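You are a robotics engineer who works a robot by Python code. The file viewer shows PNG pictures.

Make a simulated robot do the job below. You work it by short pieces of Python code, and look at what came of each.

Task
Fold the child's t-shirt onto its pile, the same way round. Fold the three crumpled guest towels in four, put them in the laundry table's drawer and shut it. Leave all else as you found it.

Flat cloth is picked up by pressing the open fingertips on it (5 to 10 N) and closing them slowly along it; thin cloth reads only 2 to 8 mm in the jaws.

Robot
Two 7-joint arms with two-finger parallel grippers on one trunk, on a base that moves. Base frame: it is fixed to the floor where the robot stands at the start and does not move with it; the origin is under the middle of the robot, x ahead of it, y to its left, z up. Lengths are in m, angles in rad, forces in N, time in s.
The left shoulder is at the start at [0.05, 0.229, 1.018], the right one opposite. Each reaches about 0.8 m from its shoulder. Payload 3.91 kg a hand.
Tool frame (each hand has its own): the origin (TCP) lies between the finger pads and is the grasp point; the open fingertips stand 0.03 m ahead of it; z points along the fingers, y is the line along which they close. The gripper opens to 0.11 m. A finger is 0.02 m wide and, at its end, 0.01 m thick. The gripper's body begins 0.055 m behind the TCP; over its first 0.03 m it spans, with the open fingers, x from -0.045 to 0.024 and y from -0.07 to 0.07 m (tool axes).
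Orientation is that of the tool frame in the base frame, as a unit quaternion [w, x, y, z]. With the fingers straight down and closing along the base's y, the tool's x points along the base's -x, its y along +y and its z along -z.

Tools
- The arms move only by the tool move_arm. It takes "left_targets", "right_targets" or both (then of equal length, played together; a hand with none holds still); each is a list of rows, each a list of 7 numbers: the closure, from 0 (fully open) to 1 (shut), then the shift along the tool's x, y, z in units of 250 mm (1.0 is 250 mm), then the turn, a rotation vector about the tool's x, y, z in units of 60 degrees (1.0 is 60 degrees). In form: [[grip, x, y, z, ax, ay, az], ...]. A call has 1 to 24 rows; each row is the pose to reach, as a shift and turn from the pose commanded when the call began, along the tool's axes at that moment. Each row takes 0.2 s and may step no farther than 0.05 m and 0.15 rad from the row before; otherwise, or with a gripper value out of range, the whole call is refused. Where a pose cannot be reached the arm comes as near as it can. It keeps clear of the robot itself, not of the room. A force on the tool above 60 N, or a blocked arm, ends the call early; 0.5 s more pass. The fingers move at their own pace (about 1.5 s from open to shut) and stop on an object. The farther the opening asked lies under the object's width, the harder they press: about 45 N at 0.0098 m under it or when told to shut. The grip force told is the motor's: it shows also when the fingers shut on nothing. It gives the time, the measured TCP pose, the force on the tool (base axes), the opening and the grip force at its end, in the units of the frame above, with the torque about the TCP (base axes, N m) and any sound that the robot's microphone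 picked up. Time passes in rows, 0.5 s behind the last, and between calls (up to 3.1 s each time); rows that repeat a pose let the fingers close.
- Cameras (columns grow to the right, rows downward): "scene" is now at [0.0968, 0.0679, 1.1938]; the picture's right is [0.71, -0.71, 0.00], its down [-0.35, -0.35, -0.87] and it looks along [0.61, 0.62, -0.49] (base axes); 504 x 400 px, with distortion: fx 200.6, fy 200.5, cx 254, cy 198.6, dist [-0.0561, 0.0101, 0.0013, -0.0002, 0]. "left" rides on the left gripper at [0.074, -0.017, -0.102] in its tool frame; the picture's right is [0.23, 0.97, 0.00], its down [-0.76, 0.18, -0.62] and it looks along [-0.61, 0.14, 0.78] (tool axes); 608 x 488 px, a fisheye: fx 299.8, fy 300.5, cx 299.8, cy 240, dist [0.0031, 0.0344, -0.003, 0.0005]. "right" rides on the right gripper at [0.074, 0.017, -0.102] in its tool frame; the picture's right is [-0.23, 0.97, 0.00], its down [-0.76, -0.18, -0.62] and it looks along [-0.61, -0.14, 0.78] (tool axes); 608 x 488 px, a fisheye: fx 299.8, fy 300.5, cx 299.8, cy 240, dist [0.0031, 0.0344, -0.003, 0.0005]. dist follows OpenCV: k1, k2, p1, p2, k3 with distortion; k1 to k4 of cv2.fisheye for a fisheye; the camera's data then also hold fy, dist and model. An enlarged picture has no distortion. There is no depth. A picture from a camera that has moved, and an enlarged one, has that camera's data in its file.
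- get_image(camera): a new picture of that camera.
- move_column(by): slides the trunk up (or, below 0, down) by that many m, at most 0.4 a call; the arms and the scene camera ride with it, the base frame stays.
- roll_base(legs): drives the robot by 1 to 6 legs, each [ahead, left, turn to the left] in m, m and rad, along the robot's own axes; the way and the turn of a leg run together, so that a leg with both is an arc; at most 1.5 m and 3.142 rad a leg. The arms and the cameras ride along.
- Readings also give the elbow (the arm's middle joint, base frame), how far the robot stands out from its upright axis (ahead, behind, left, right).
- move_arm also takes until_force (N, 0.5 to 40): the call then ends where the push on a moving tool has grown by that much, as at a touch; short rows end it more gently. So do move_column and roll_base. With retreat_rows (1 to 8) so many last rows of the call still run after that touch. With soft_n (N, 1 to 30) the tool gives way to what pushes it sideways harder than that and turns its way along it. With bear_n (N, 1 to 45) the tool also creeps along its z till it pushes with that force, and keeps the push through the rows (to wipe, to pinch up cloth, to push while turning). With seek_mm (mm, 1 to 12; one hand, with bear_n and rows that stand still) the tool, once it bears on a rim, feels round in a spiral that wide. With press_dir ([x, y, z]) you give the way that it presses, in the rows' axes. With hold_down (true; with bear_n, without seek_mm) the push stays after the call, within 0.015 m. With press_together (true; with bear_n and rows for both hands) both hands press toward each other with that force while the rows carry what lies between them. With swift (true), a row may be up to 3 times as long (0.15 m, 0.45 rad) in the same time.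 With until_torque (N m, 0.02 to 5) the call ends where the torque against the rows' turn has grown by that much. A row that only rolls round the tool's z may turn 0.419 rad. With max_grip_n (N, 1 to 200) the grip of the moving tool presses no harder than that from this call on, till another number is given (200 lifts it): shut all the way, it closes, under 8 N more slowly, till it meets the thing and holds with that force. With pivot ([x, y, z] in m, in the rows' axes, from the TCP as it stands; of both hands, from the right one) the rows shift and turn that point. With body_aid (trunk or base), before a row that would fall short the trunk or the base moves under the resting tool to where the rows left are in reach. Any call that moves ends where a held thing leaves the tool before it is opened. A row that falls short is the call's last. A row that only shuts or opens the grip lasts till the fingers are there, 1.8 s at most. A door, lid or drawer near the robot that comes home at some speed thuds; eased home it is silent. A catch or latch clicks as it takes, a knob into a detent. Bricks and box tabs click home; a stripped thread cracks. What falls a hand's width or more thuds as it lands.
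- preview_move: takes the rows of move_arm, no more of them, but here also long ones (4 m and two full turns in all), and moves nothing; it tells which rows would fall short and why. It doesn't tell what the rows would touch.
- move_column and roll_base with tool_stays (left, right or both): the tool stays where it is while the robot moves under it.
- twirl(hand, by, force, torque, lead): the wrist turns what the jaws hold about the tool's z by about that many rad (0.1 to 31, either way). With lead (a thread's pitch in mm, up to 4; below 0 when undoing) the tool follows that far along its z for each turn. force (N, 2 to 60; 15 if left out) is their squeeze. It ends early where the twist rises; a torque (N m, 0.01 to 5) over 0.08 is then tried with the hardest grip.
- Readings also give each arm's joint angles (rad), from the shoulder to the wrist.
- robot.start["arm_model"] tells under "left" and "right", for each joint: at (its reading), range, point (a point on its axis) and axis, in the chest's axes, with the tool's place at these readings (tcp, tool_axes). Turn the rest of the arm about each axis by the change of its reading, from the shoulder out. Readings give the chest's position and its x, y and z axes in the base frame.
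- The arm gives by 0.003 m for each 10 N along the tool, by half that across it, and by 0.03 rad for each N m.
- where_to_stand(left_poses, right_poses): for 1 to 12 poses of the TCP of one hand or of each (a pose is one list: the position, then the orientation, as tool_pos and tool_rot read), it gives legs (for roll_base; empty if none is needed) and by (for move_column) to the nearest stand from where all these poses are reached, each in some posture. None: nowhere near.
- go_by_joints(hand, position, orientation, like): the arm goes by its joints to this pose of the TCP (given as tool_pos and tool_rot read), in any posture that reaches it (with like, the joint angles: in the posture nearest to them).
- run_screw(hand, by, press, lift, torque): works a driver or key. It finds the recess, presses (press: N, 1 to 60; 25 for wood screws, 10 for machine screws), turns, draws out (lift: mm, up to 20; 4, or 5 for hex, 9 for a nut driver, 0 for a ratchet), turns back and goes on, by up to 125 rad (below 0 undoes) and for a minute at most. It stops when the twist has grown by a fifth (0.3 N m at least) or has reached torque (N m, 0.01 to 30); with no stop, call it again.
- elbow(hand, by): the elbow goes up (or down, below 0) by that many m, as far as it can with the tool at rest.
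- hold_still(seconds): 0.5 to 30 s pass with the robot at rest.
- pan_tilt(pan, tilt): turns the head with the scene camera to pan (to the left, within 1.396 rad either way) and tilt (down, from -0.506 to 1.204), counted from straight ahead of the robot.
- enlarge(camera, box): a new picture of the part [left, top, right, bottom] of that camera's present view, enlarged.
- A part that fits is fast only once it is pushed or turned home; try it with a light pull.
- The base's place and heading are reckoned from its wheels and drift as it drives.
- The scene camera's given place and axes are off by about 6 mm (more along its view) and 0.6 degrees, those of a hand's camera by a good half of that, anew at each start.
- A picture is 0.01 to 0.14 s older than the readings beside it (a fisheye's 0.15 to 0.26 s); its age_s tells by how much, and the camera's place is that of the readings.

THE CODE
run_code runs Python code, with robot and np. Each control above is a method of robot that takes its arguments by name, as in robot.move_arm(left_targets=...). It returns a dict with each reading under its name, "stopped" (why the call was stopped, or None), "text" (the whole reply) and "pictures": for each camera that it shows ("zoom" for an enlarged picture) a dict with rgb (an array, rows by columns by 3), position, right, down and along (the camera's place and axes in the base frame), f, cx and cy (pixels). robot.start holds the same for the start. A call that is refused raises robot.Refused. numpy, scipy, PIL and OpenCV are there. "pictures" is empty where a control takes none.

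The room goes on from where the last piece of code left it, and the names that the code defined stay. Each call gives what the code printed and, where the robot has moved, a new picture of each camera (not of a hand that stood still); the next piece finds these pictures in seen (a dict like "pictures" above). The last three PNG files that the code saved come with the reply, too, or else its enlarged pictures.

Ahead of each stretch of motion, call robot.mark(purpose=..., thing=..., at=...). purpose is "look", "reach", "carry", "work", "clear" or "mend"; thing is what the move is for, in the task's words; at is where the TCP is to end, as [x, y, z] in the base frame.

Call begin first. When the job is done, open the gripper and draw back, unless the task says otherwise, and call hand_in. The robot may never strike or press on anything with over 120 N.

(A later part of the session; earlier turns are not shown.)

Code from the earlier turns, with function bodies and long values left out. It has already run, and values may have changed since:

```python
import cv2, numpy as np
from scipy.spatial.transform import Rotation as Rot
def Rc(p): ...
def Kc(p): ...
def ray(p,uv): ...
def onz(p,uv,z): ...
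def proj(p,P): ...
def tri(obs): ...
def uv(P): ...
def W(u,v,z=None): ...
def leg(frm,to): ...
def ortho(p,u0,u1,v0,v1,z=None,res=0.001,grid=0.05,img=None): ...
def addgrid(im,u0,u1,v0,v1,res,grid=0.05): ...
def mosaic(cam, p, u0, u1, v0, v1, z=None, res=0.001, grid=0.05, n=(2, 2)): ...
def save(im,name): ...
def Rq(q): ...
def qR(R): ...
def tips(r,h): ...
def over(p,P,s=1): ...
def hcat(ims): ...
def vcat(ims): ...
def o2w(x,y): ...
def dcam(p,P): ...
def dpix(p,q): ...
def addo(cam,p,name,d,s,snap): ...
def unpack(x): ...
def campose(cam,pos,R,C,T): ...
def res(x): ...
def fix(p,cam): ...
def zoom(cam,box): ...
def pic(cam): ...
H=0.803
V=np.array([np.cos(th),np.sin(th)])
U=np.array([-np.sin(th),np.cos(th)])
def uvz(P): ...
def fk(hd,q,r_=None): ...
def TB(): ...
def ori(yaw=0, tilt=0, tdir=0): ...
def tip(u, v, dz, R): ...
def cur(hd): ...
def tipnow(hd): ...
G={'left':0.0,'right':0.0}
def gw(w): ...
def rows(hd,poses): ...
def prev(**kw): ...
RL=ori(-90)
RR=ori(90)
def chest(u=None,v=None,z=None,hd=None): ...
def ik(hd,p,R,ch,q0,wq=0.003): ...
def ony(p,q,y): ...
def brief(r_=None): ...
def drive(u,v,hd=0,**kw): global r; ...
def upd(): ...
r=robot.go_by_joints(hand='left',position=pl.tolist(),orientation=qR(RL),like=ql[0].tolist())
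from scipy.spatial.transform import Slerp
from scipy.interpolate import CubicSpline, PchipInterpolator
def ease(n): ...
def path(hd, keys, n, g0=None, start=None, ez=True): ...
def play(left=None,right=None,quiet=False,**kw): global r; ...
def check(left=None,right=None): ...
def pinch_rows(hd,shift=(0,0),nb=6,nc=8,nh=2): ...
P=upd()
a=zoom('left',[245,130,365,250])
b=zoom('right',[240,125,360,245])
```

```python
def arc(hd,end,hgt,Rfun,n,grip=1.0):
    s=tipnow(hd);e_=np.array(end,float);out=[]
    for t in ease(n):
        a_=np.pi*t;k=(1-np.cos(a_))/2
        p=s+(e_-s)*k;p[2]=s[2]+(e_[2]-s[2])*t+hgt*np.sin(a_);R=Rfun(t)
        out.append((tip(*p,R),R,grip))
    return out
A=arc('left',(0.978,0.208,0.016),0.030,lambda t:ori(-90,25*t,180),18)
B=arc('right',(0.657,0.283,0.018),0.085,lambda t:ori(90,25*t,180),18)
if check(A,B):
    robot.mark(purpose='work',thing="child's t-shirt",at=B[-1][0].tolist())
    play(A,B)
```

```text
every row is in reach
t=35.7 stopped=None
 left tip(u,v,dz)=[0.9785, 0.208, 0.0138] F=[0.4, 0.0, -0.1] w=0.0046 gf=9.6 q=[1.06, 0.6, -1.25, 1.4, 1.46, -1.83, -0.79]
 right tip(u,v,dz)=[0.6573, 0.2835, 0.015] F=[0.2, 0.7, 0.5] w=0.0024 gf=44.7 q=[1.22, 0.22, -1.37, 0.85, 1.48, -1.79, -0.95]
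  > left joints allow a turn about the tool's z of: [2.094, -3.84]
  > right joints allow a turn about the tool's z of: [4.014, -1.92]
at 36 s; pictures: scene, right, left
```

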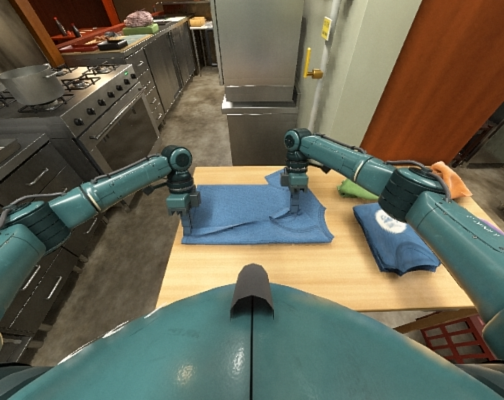

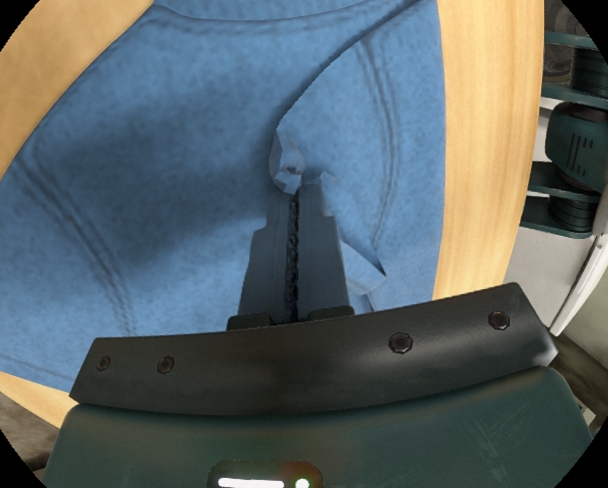

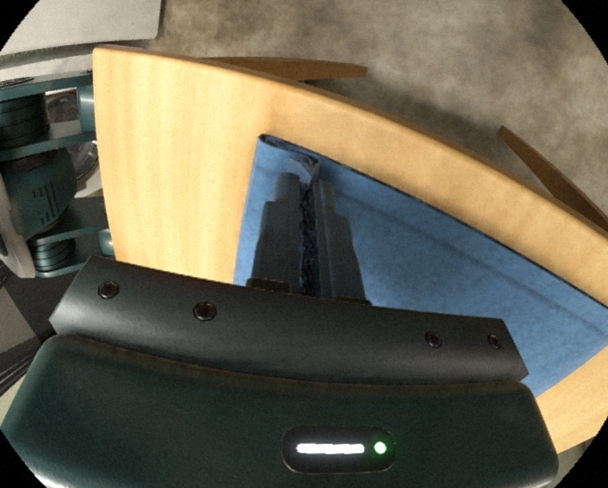

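```python
P=upd()
save(mosaic('scene',P['scene'],0.48,1.04,0.1,0.56,res=0.0005,z=H+0.004),'o1.png')
a=zoom('left',[235,110,385,260]);b=zoom('right',[240,100,420,320])
save(hcat([a['rgb'],b['rgb']]),'o2.png')
```

```text
at 36 s; pictures: o1.png, o2.png
```

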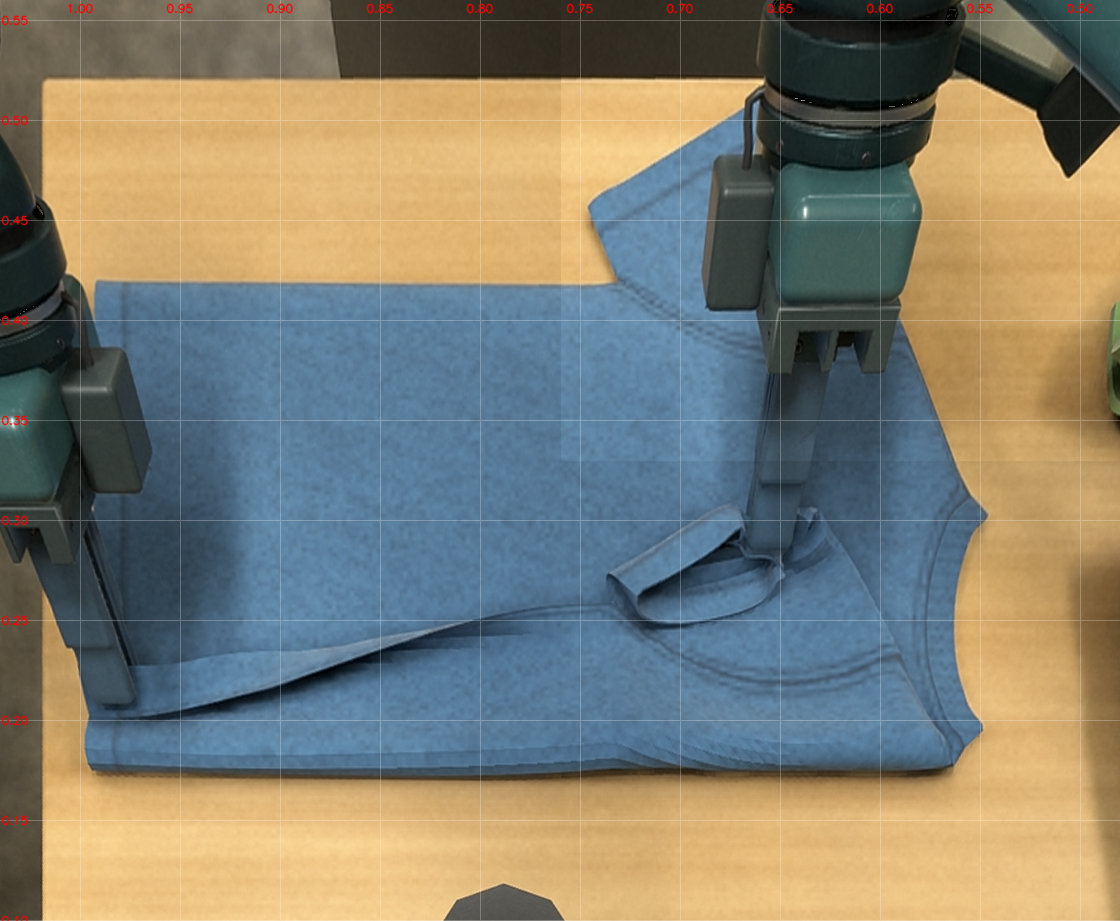

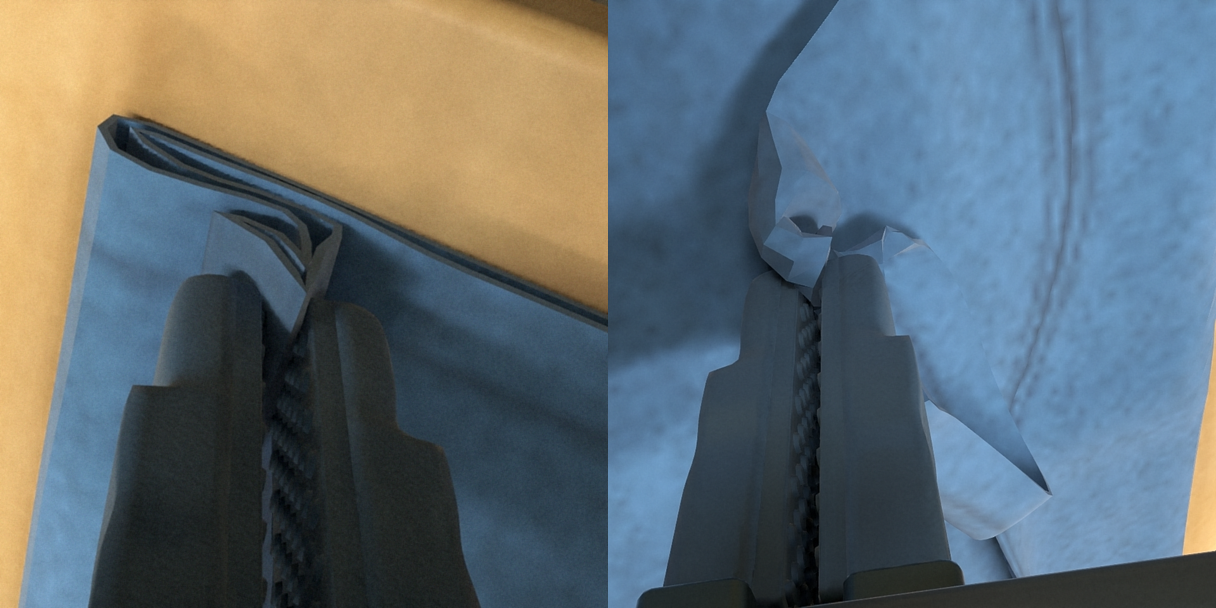

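```python
Rl=ori(-90,25,180);Rr=ori(90,25,180)
A=path('left',[((0.978,0.190,0.030),Rl,1),((0.978,0.178,0.032),Rl,1),((0.978,0.189,0.018),Rl,1)],12)
B=path('right',[((0.657,0.255,0.055),Rr,1),((0.657,0.232,0.068),Rr,1),((0.657,0.258,0.020),Rr,1)],12)
if check(A,B):
    robot.mark(purpose='work',thing="child's t-shirt",at=B[-1][0].tolist())
    play(A,B)
save(mosaic('scene',pic('scene'),0.48,1.04,0.1,0.56,res=0.0005,z=H+0.004),'o1.png')
```

```text
every row is in reach
t=38.8 stopped=None
 left tip(u,v,dz)=[0.9784, 0.1888, 0.0179] F=[0.3, -0.4, -0.3] w=0.0046 gf=9.4 q=[1.09, 0.65, -1.32, 1.51, 1.51, -1.79, -0.73]
 right tip(u,v,dz)=[0.6569, 0.2583, 0.0198] F=[-0.1, 0.6, 0.6] w=0.0024 gf=45.2 q=[1.22, 0.32, -1.42, 1.05, 1.55, -1.77, -0.83]
  > left joints allow a turn about the tool's z of: [2.269, -3.665]
  > right joints allow a turn about the tool's z of: [3.84, -2.094]
at 39 s; pictures: scene, right, left, o1.png
```

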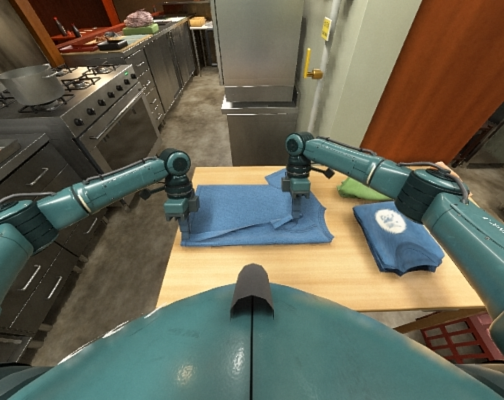

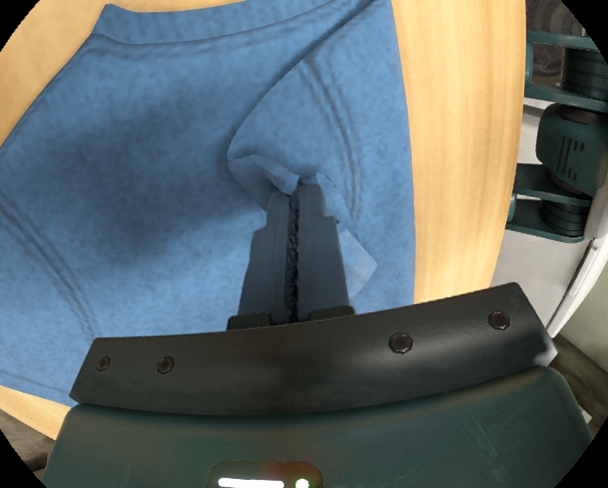

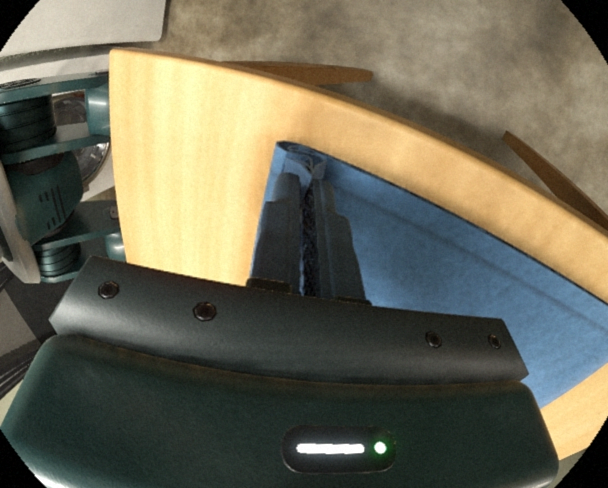

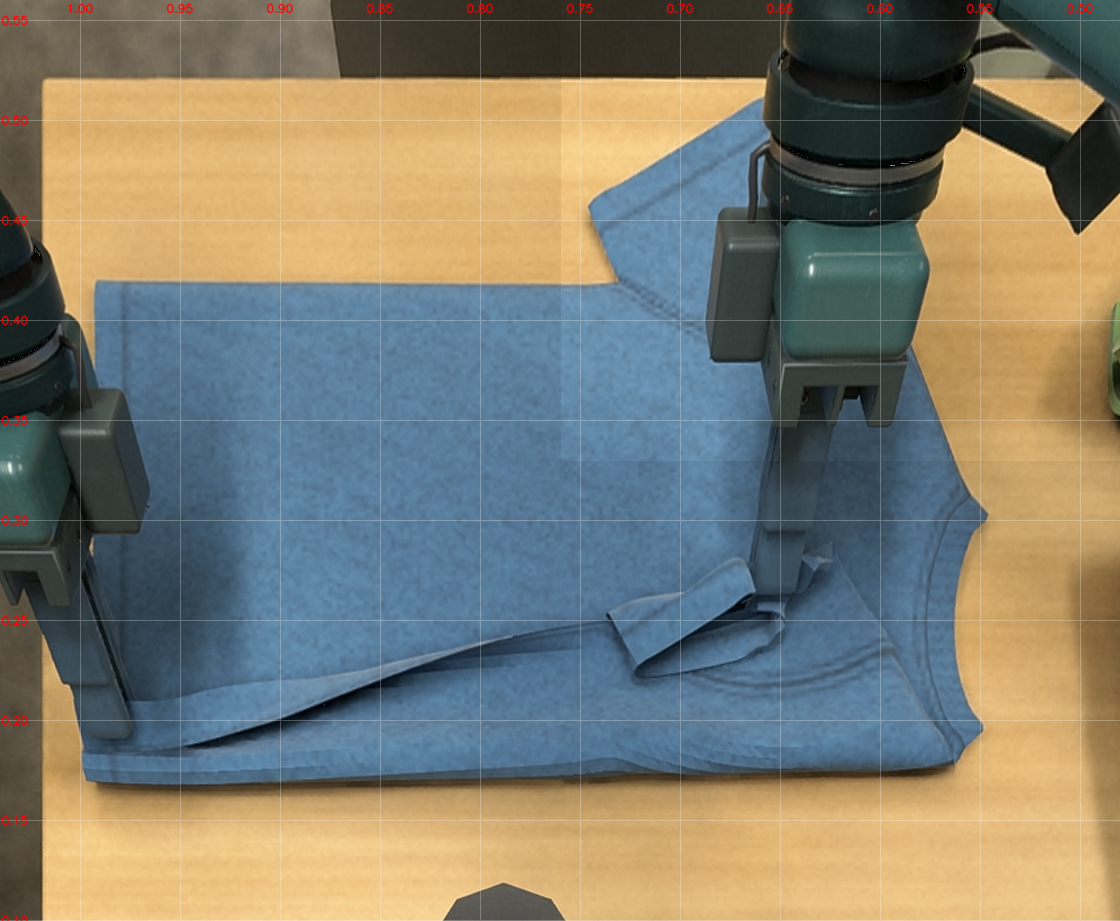

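```python
A=path('left',[((0.978,0.193,0.016),Rl,1)],4);B=path('right',[((0.657,0.281,0.016),Rr,1)],4)
A+=path('left',[((0.978,0.207,0.020),Rl,gw(0.03))],5,g0=1,start=((0.978,0.193,0.016),Rl))
B+=path('right',[((0.657,0.295,0.020),Rr,gw(0.03))],5,g0=1,start=((0.657,0.281,0.016),Rr))
robot.mark(purpose='clear',thing="child's t-shirt",at=B[-1][0].tolist())
play(A,B)
save(mosaic('scene',pic('scene'),0.48,1.04,0.1,0.56,res=0.0005,z=H+0.004),'o1.png')
a=zoom('left',[235,110,385,260]);b=zoom('right',[200,100,420,320])
save(hcat([a['rgb'],b['rgb']]),'o2.png')
```

```text
t=41.0 stopped=None
 left tip(u,v,dz)=[0.9779, 0.2077, 0.02] F=[0.2, -0.3, -0.2] w=0.0297 gf=0.1 q=[1.11, 0.61, -1.32, 1.41, 1.51, -1.81, -0.78]
 right tip(u,v,dz)=[0.6568, 0.2948, 0.0205] F=[0.2, 0.3, 0.2] w=0.0304 gf=0.0 q=[1.26, 0.19, -1.42, 0.75, 1.53, -1.78, -1.0]
  > left joints allow a turn about the tool's z of: [2.094, -3.84]
  > right joints allow a turn about the tool's z of: [4.014, -1.92]
at 42 s; pictures: scene, right, left, o1.png, o2.png
```

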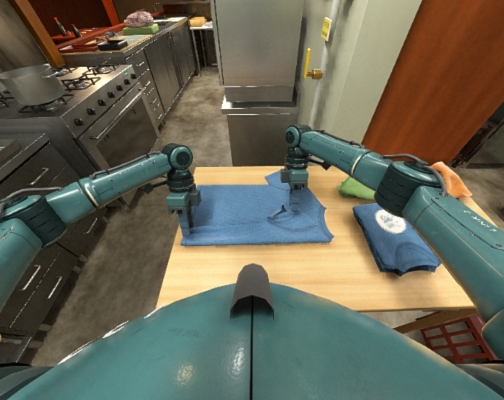

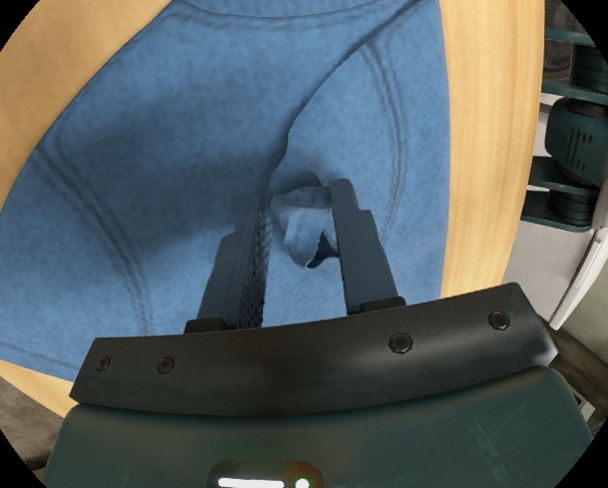

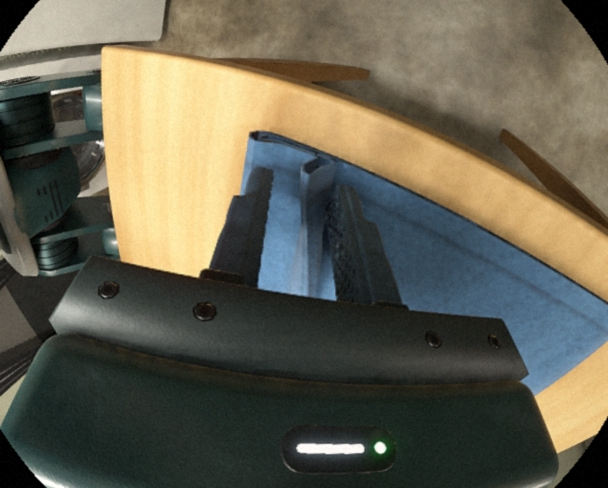

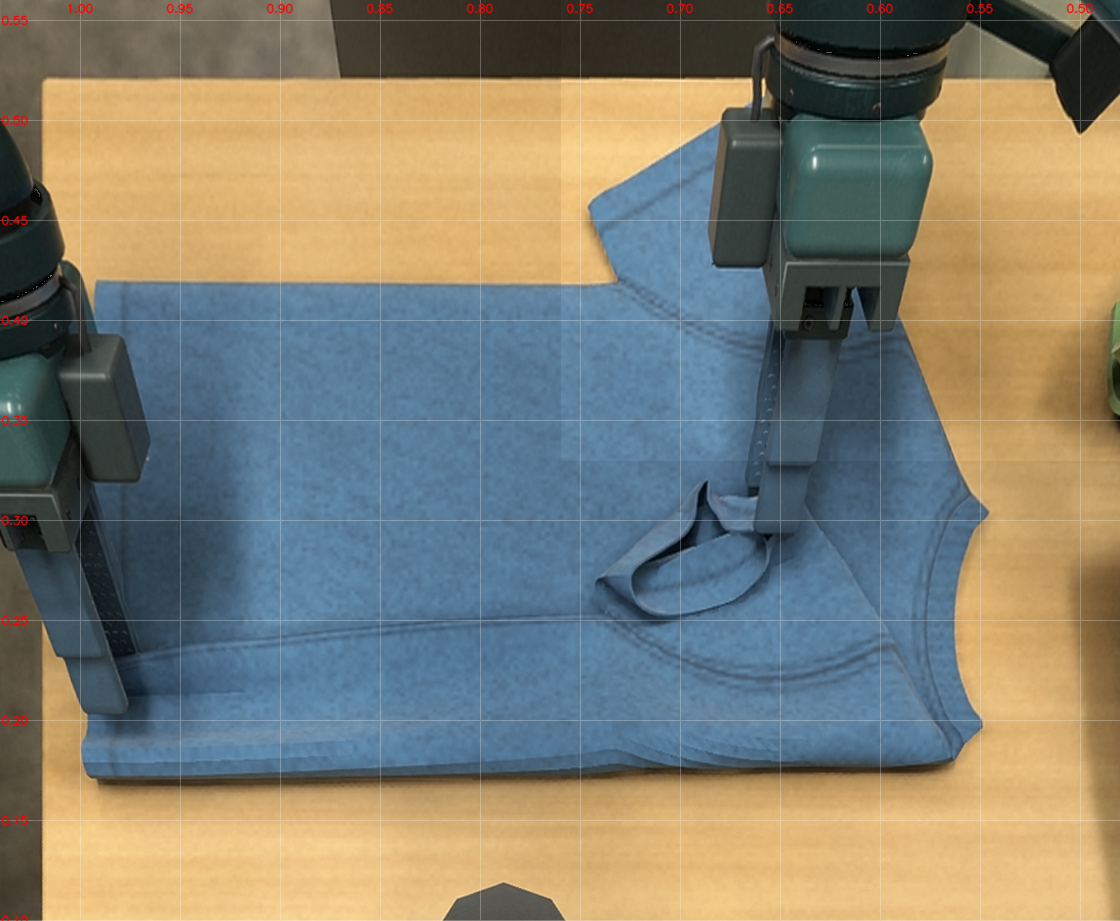

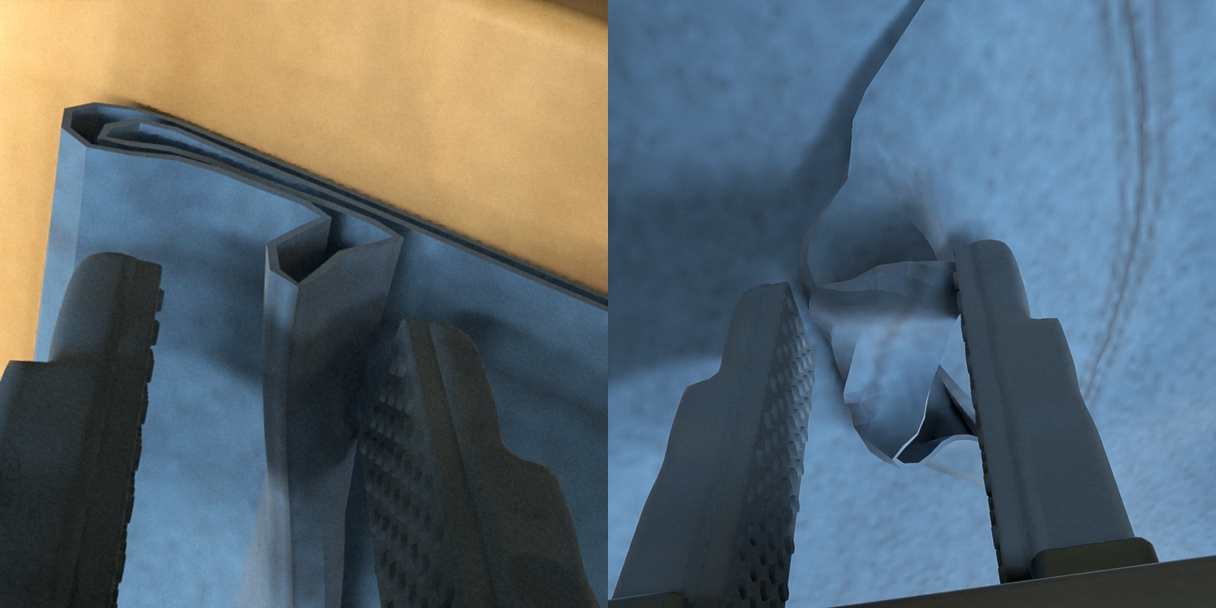

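```python
A=path('left',[((0.975,0.235,0.018),ori(-90,5,0),gw(0.045)),((0.975,0.28,0.018),ori(-90,15,0),gw(0.045)),((0.977,0.34,0.06),ori(-90,10,0),gw(0.035))],16)
B=path('right',[((0.662,0.325,0.020),ori(90,5,0),gw(0.045)),((0.662,0.372,0.019),ori(90,15,0),gw(0.045)),((0.657,0.42,0.06),ori(90,22,0),gw(0.045))],16)
if check(A,B):
    robot.mark(purpose='work',thing="child's t-shirt",at=B[-1][0].tolist())
    play(A,B)
save(mosaic('scene',pic('scene'),0.48,1.04,0.1,0.56,res=0.0005,z=H+0.004),'o1.png')
```

```text
every row is in reach
t=45.4 stopped=None
 left tip(u,v,dz)=[0.9775, 0.3396, 0.0602] F=[-0.1, -0.3, -0.3] w=0.0350 gf=0.0 q=[1.19, 0.64, -1.28, 1.48, 1.14, -1.48, -0.77]
 right tip(u,v,dz)=[0.658, 0.4202, 0.0604] F=[-0.4, 0.0, 0.4] w=0.0458 gf=0.1 q=[1.32, 0.39, -1.47, 1.21, 1.05, -1.24, -0.69]
  > left joints allow a turn about the tool's z of: [2.269, -4.712]
  > right joints allow a turn about the tool's z of: [4.538, -2.269]
at 45 s; pictures: scene, right, left, o1.png
```

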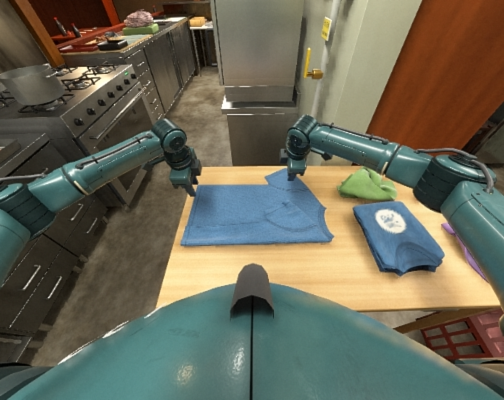

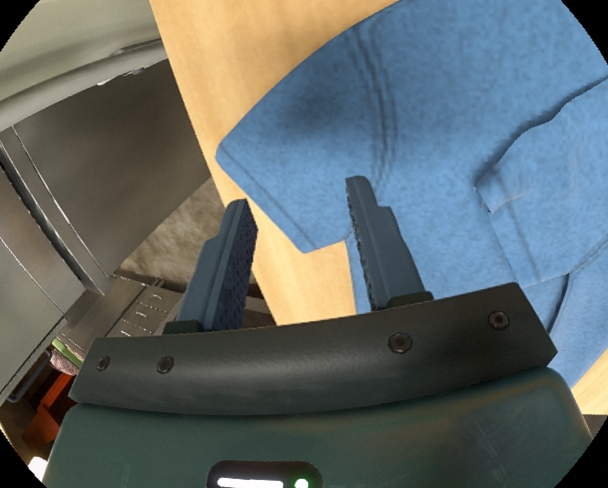

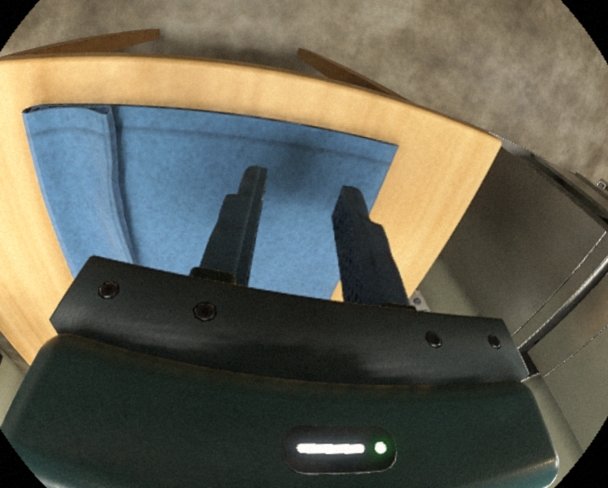

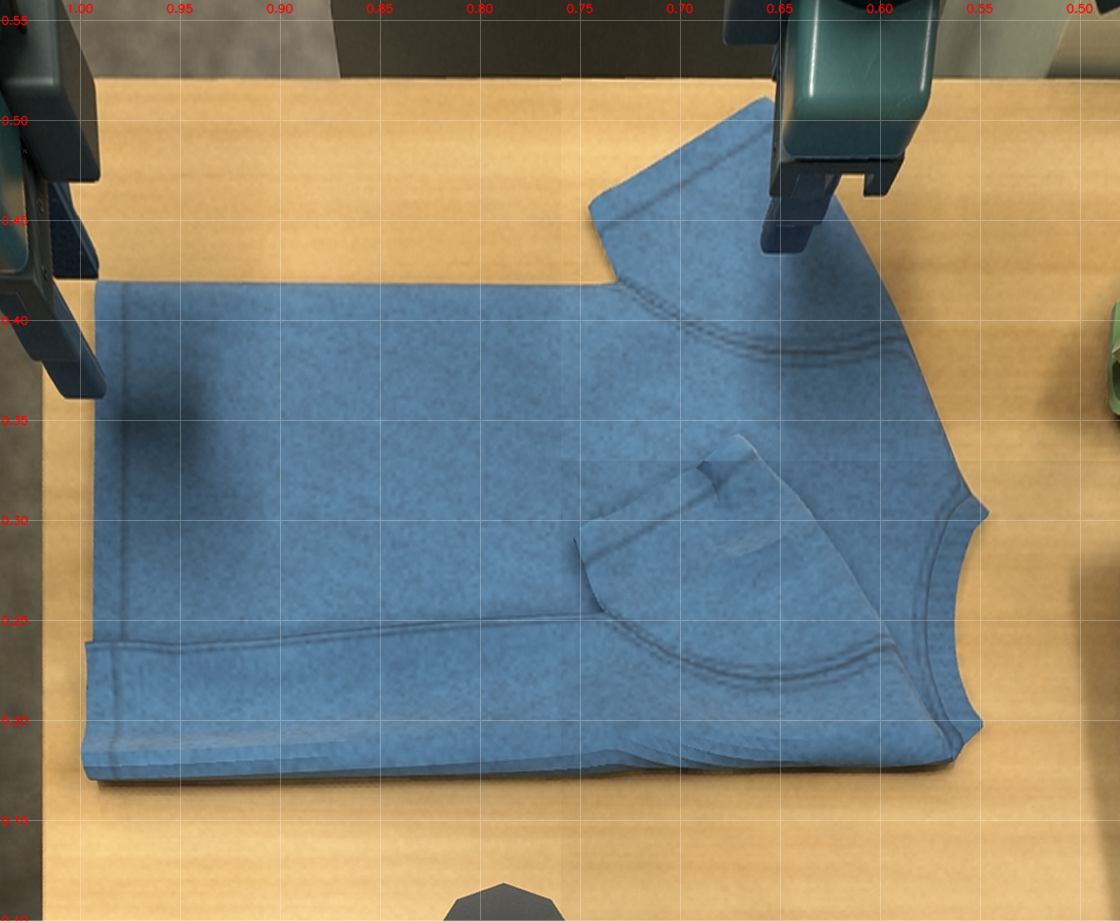

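```python
RRf=ori(30,25,30)
A=path('left',[((0.978,0.385,0.045),RL,gw(0.032)),((0.978,0.397,0.010),RL,gw(0.032))],12)
B=path('right',[((0.668,0.478,0.05),ori(40,25,25),gw(0.042)),((0.671,0.491,0.015),RRf,gw(0.042))],12)
if check(A,B):
    robot.mark(purpose='reach',thing="child's t-shirt",at=B[-1][0].tolist())
    play(A,B)
a=zoom('left',[215,110,385,280]);b=zoom('right',[200,100,420,320])
save(hcat([a['rgb'],b['rgb']]),'o2.png')
```

```text
every row is in reach
t=48.4 stopped=None
 left tip(u,v,dz)=[0.9778, 0.3968, 0.0098] F=[0.4, 0.0, -0.1] w=0.0322 gf=0.0 q=[1.23, 0.31, -1.28, 0.78, 1.22, -1.46, -1.13]
 right tip(u,v,dz)=[0.6708, 0.4909, 0.0145] F=[-0.2, -0.9, -0.4] w=0.0427 gf=0.1 q=[1.22, 0.12, -1.21, 0.52, 1.2, -1.0, -0.18]
  > left joints allow a turn about the tool's z of: [1.745, -4.189]
  > right joints allow a turn about the tool's z of: [3.142, -2.793]
at 48 s; pictures: scene, right, left, o2.png
```

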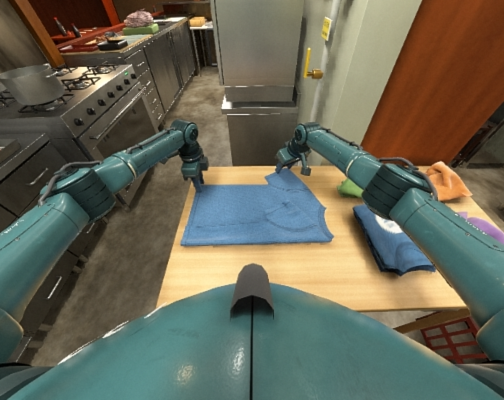

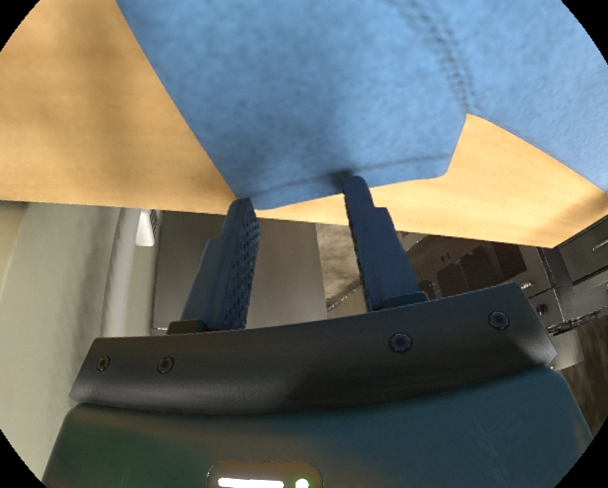

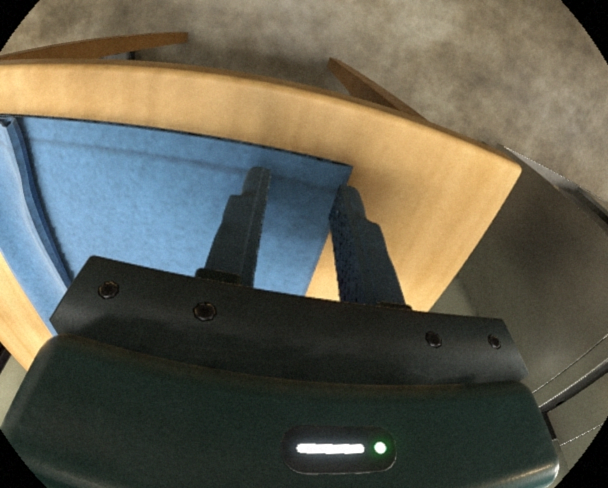

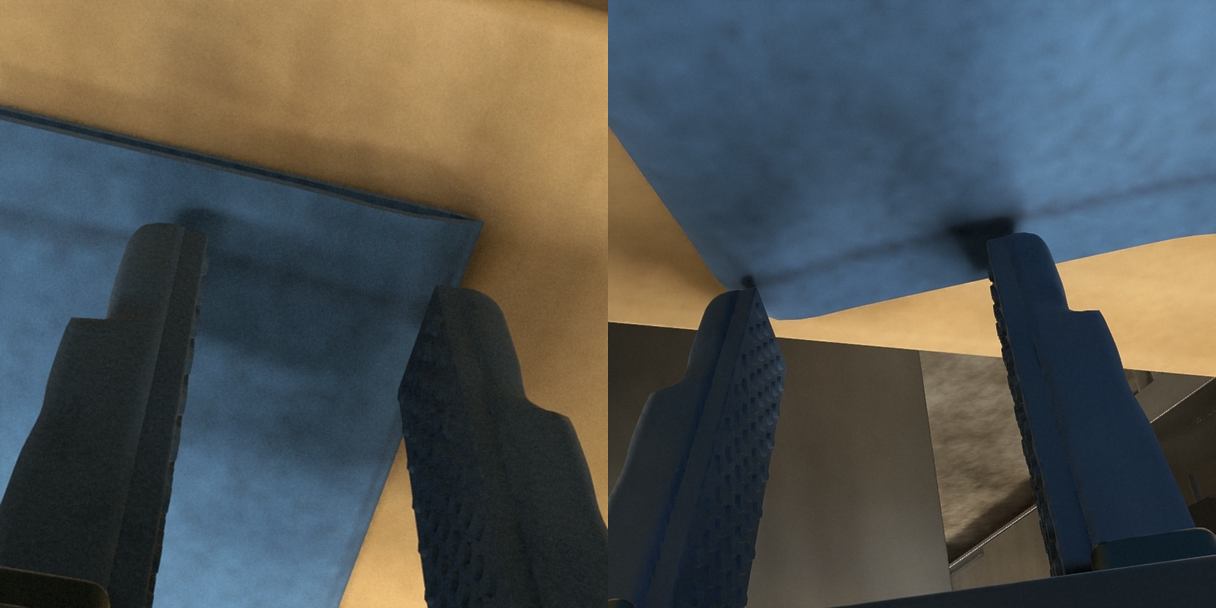

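```python
def pinch_rows(hd,shift=(0,0),nb=6,nc=8,nh=2,pre=(0,0)):
    p,R=cur(hd);g=G[hd];sh=np.r_[shift[0]*U+shift[1]*V,0];p=p+np.r_[pre[0]*U+pre[1]*V,0]
    return [(p,R,g)]*nb+[(p+sh*(i+1)/nc,R,g+(1-g)*(i+1)/nc) for i in range(nc)]+[(p+sh,R,1.0)]*nh
robot.mark(purpose='work',thing="child's t-shirt",at=tip(0.978,0.380,0.0,RL).tolist())
play(left=pinch_rows('left',(0,-0.013),nb=9,pre=(0,-0.004)),right=pinch_rows('right',(0.008,-0.005),nb=9,pre=(0.001,-0.008)),bear_n=7)
a=zoom('left',[245,130,365,250]);b=zoom('right',[240,125,360,245])
save(hcat([a['rgb'],b['rgb']]),'o2.png')
save(mosaic('scene',pic('scene'),0.48,1.04,0.1,0.56,res=0.0005,z=H+0.004),'o1.png')
```

```text
t=52.4 stopped=None
 left tip(u,v,dz)=[0.977, 0.3811, 0.0006] F=[1.8, 0.0, 6.0] w=0.0053 gf=8.4 q=[1.19, 0.36, -1.28, 0.89, 1.2, -1.46, -1.08]
 right tip(u,v,dz)=[0.6827, 0.4843, 0.0064] F=[0.9, -1.7, 7.6] w=0.0035 gf=45.2 q=[1.2, 0.12, -1.21, 0.56, 1.18, -0.98, -0.13]
  > left joints allow a turn about the tool's z of: [1.92, -4.189]
  > right joints allow a turn about the tool's z of: [3.142, -2.793]
at 53 s; pictures: scene, right, left, o2.png, o1.png
```

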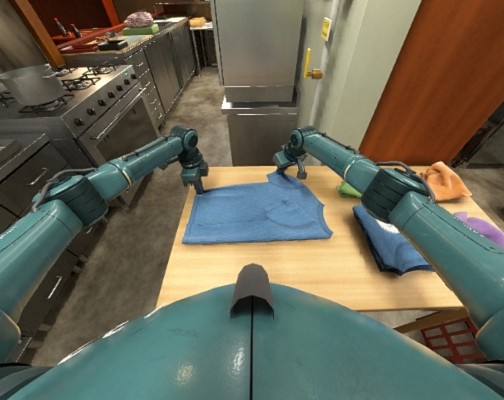

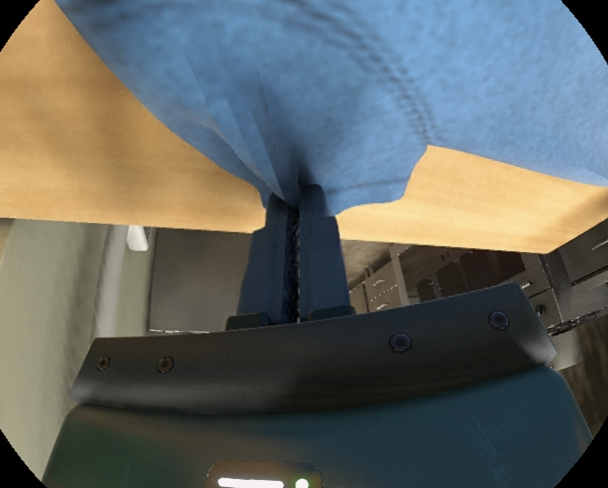

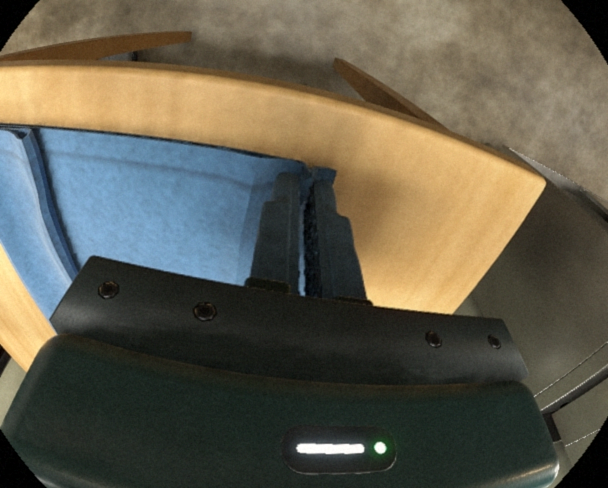

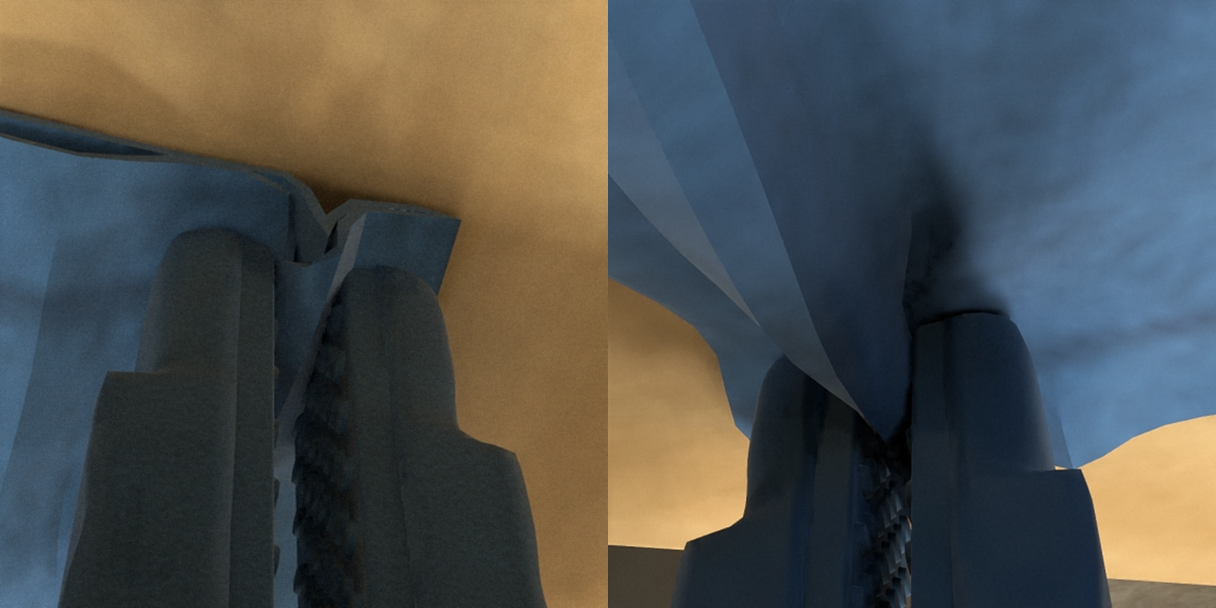

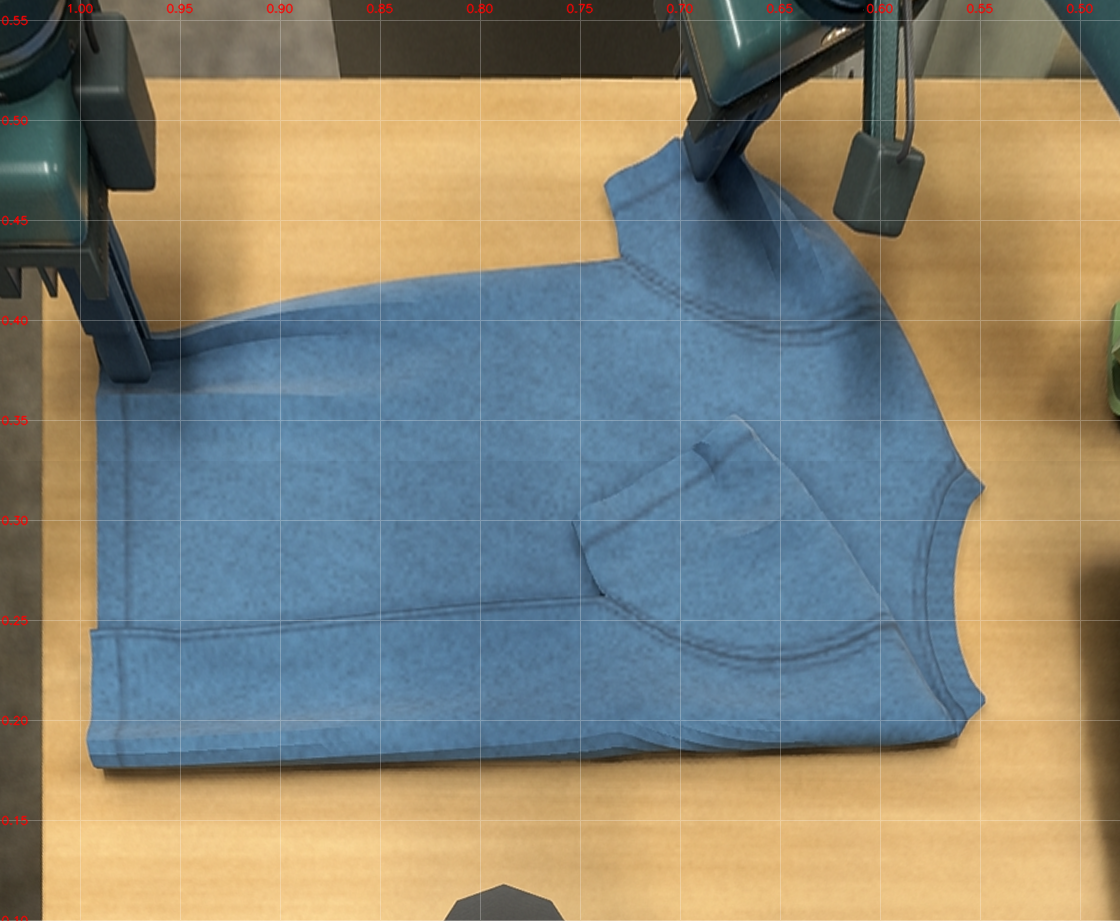

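```python
A=arc('left',(0.978,0.332,0.016),0.024,lambda t:ori(-90,35*t,0),18)
B=arc('right',(0.668,0.252,0.022),0.085,lambda t:ori(30-50*t,25+10*t,30-50*t),18)
if check(A,B):
    robot.mark(purpose='work',thing="child's t-shirt",at=B[-1][0].tolist())
    play(A,B)
a=zoom('left',[215,110,385,280]);b=zoom('right',[200,100,420,320])
save(hcat([a['rgb'],b['rgb']]),'o2.png')
save(mosaic('scene',pic('scene'),0.48,1.04,0.1,0.56,res=0.0005,z=H+0.004),'o1.png')
```

```text
every row is in reach
t=56.8 stopped=None
 left tip(u,v,dz)=[0.979, 0.331, 0.0121] F=[-0.1, -0.9, 0.5] w=0.0049 gf=7.6 q=[0.95, 0.79, -1.32, 1.8, 0.57, -1.16, -0.45]
 right tip(u,v,dz)=[0.6685, 0.2515, 0.0175] F=[-1.3, 0.8, 1.1] w=0.0035 gf=45.2 q=[0.92, 0.5, -1.41, 1.94, 0.38, -1.7, 1.67]
  > left joints allow a turn about the tool's z of: [3.316, -4.538]
  > right joints allow a turn about the tool's z of: [2.269, -5.411]
at 57 s; pictures: scene, right, left, o2.png, o1.png
```

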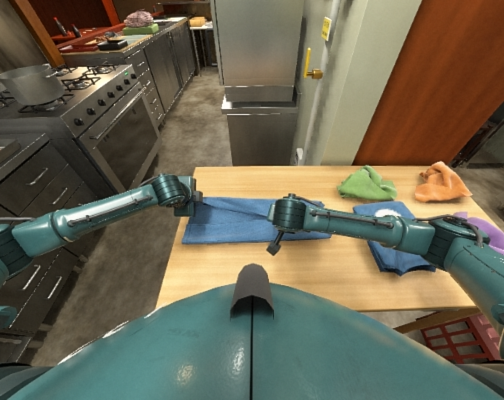

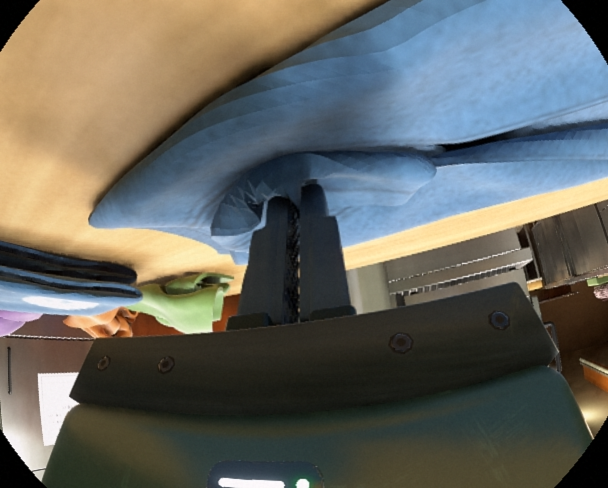

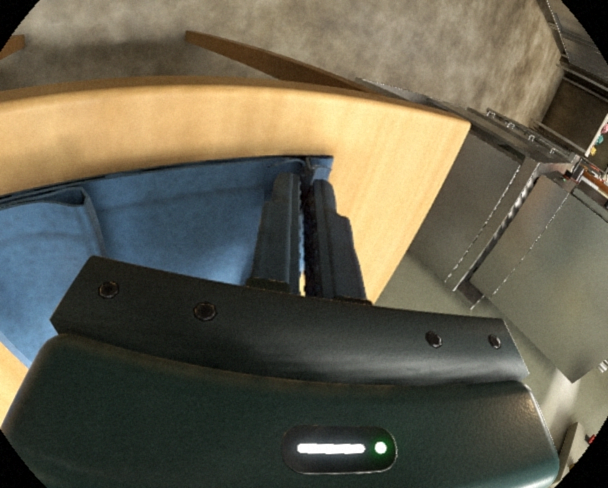

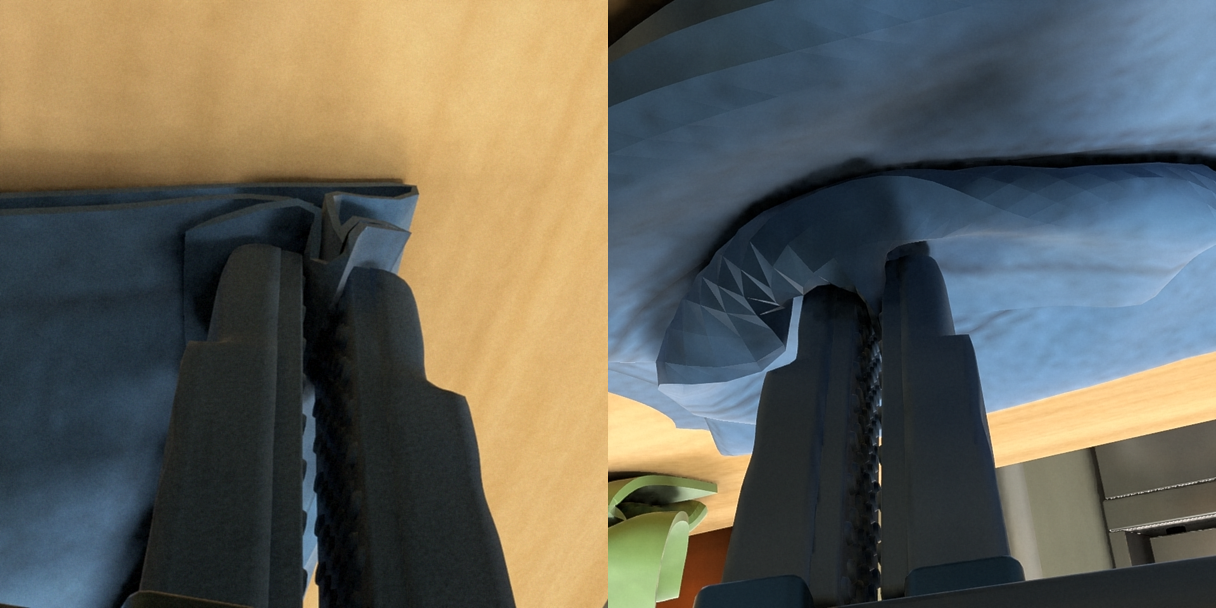

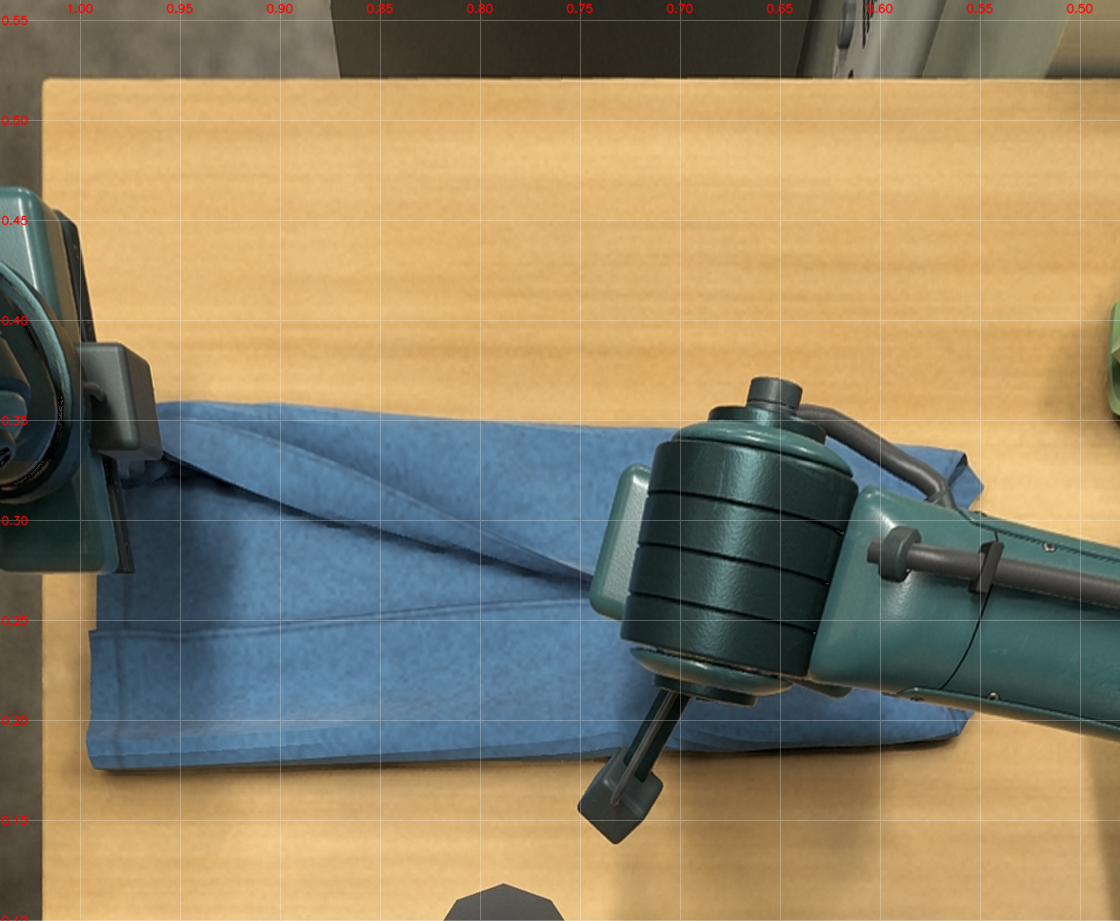

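```python
Rl=ori(-90,35,0);Rr=ori(-20,35,-20)
A=path('left',[((0.978,0.316,0.016),Rl,1)],3)
A+=path('left',[((0.978,0.302,0.020),ori(-90,25,0),gw(0.03))],5,g0=1,start=((0.978,0.316,0.016),Rl))
A+=path('left',[((0.975,0.280,0.018),ori(-90,0,0),gw(0.045)),((0.975,0.245,0.021),ori(-90,10,180),gw(0.045)),((0.975,0.22,0.07),ori(-90,0,0),gw(0.045))],14,g0=gw(0.03),start=((0.978,0.302,0.020),ori(-90,25,0)))
B=path('right',[((0.668,0.252,0.024),Rr,gw(0.05))],6)
B+=path('right',[((0.668,0.24,0.05),Rr,gw(0.05)),((0.64,0.27,0.09),ori(0,10,0),gw(0.05))],16,g0=gw(0.05),start=((0.668,0.252,0.024),Rr))
if check(A,B):
    robot.mark(purpose='clear',thing="child's t-shirt",at=B[-1][0].tolist())
    play(A,B)
save(mosaic('scene',pic('scene'),0.48,1.04,0.1,0.46,res=0.0005,z=H+0.006),'o1.png')
```

```text
every row is in reach
t=61.6 stopped=None
 left tip(u,v,dz)=[0.9748, 0.2199, 0.0693] F=[0.2, -0.4, -0.5] w=0.0444 gf=0.1 q=[1.12, 0.79, -1.24, 1.87, 1.27, -1.66, -0.56]
 right tip(u,v,dz)=[0.6396, 0.2697, 0.0904] F=[-0.1, 0.3, 0.4] w=0.0497 gf=0.1 q=[1.11, 0.61, -1.16, 1.8, 1.08, -1.69, 1.05]
  > left joints allow a turn about the tool's z of: [2.443, -3.665]
  > right joints allow a turn about the tool's z of: [2.094, -4.189]
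at 62 s; pictures: scene, right, left, o1.png
```

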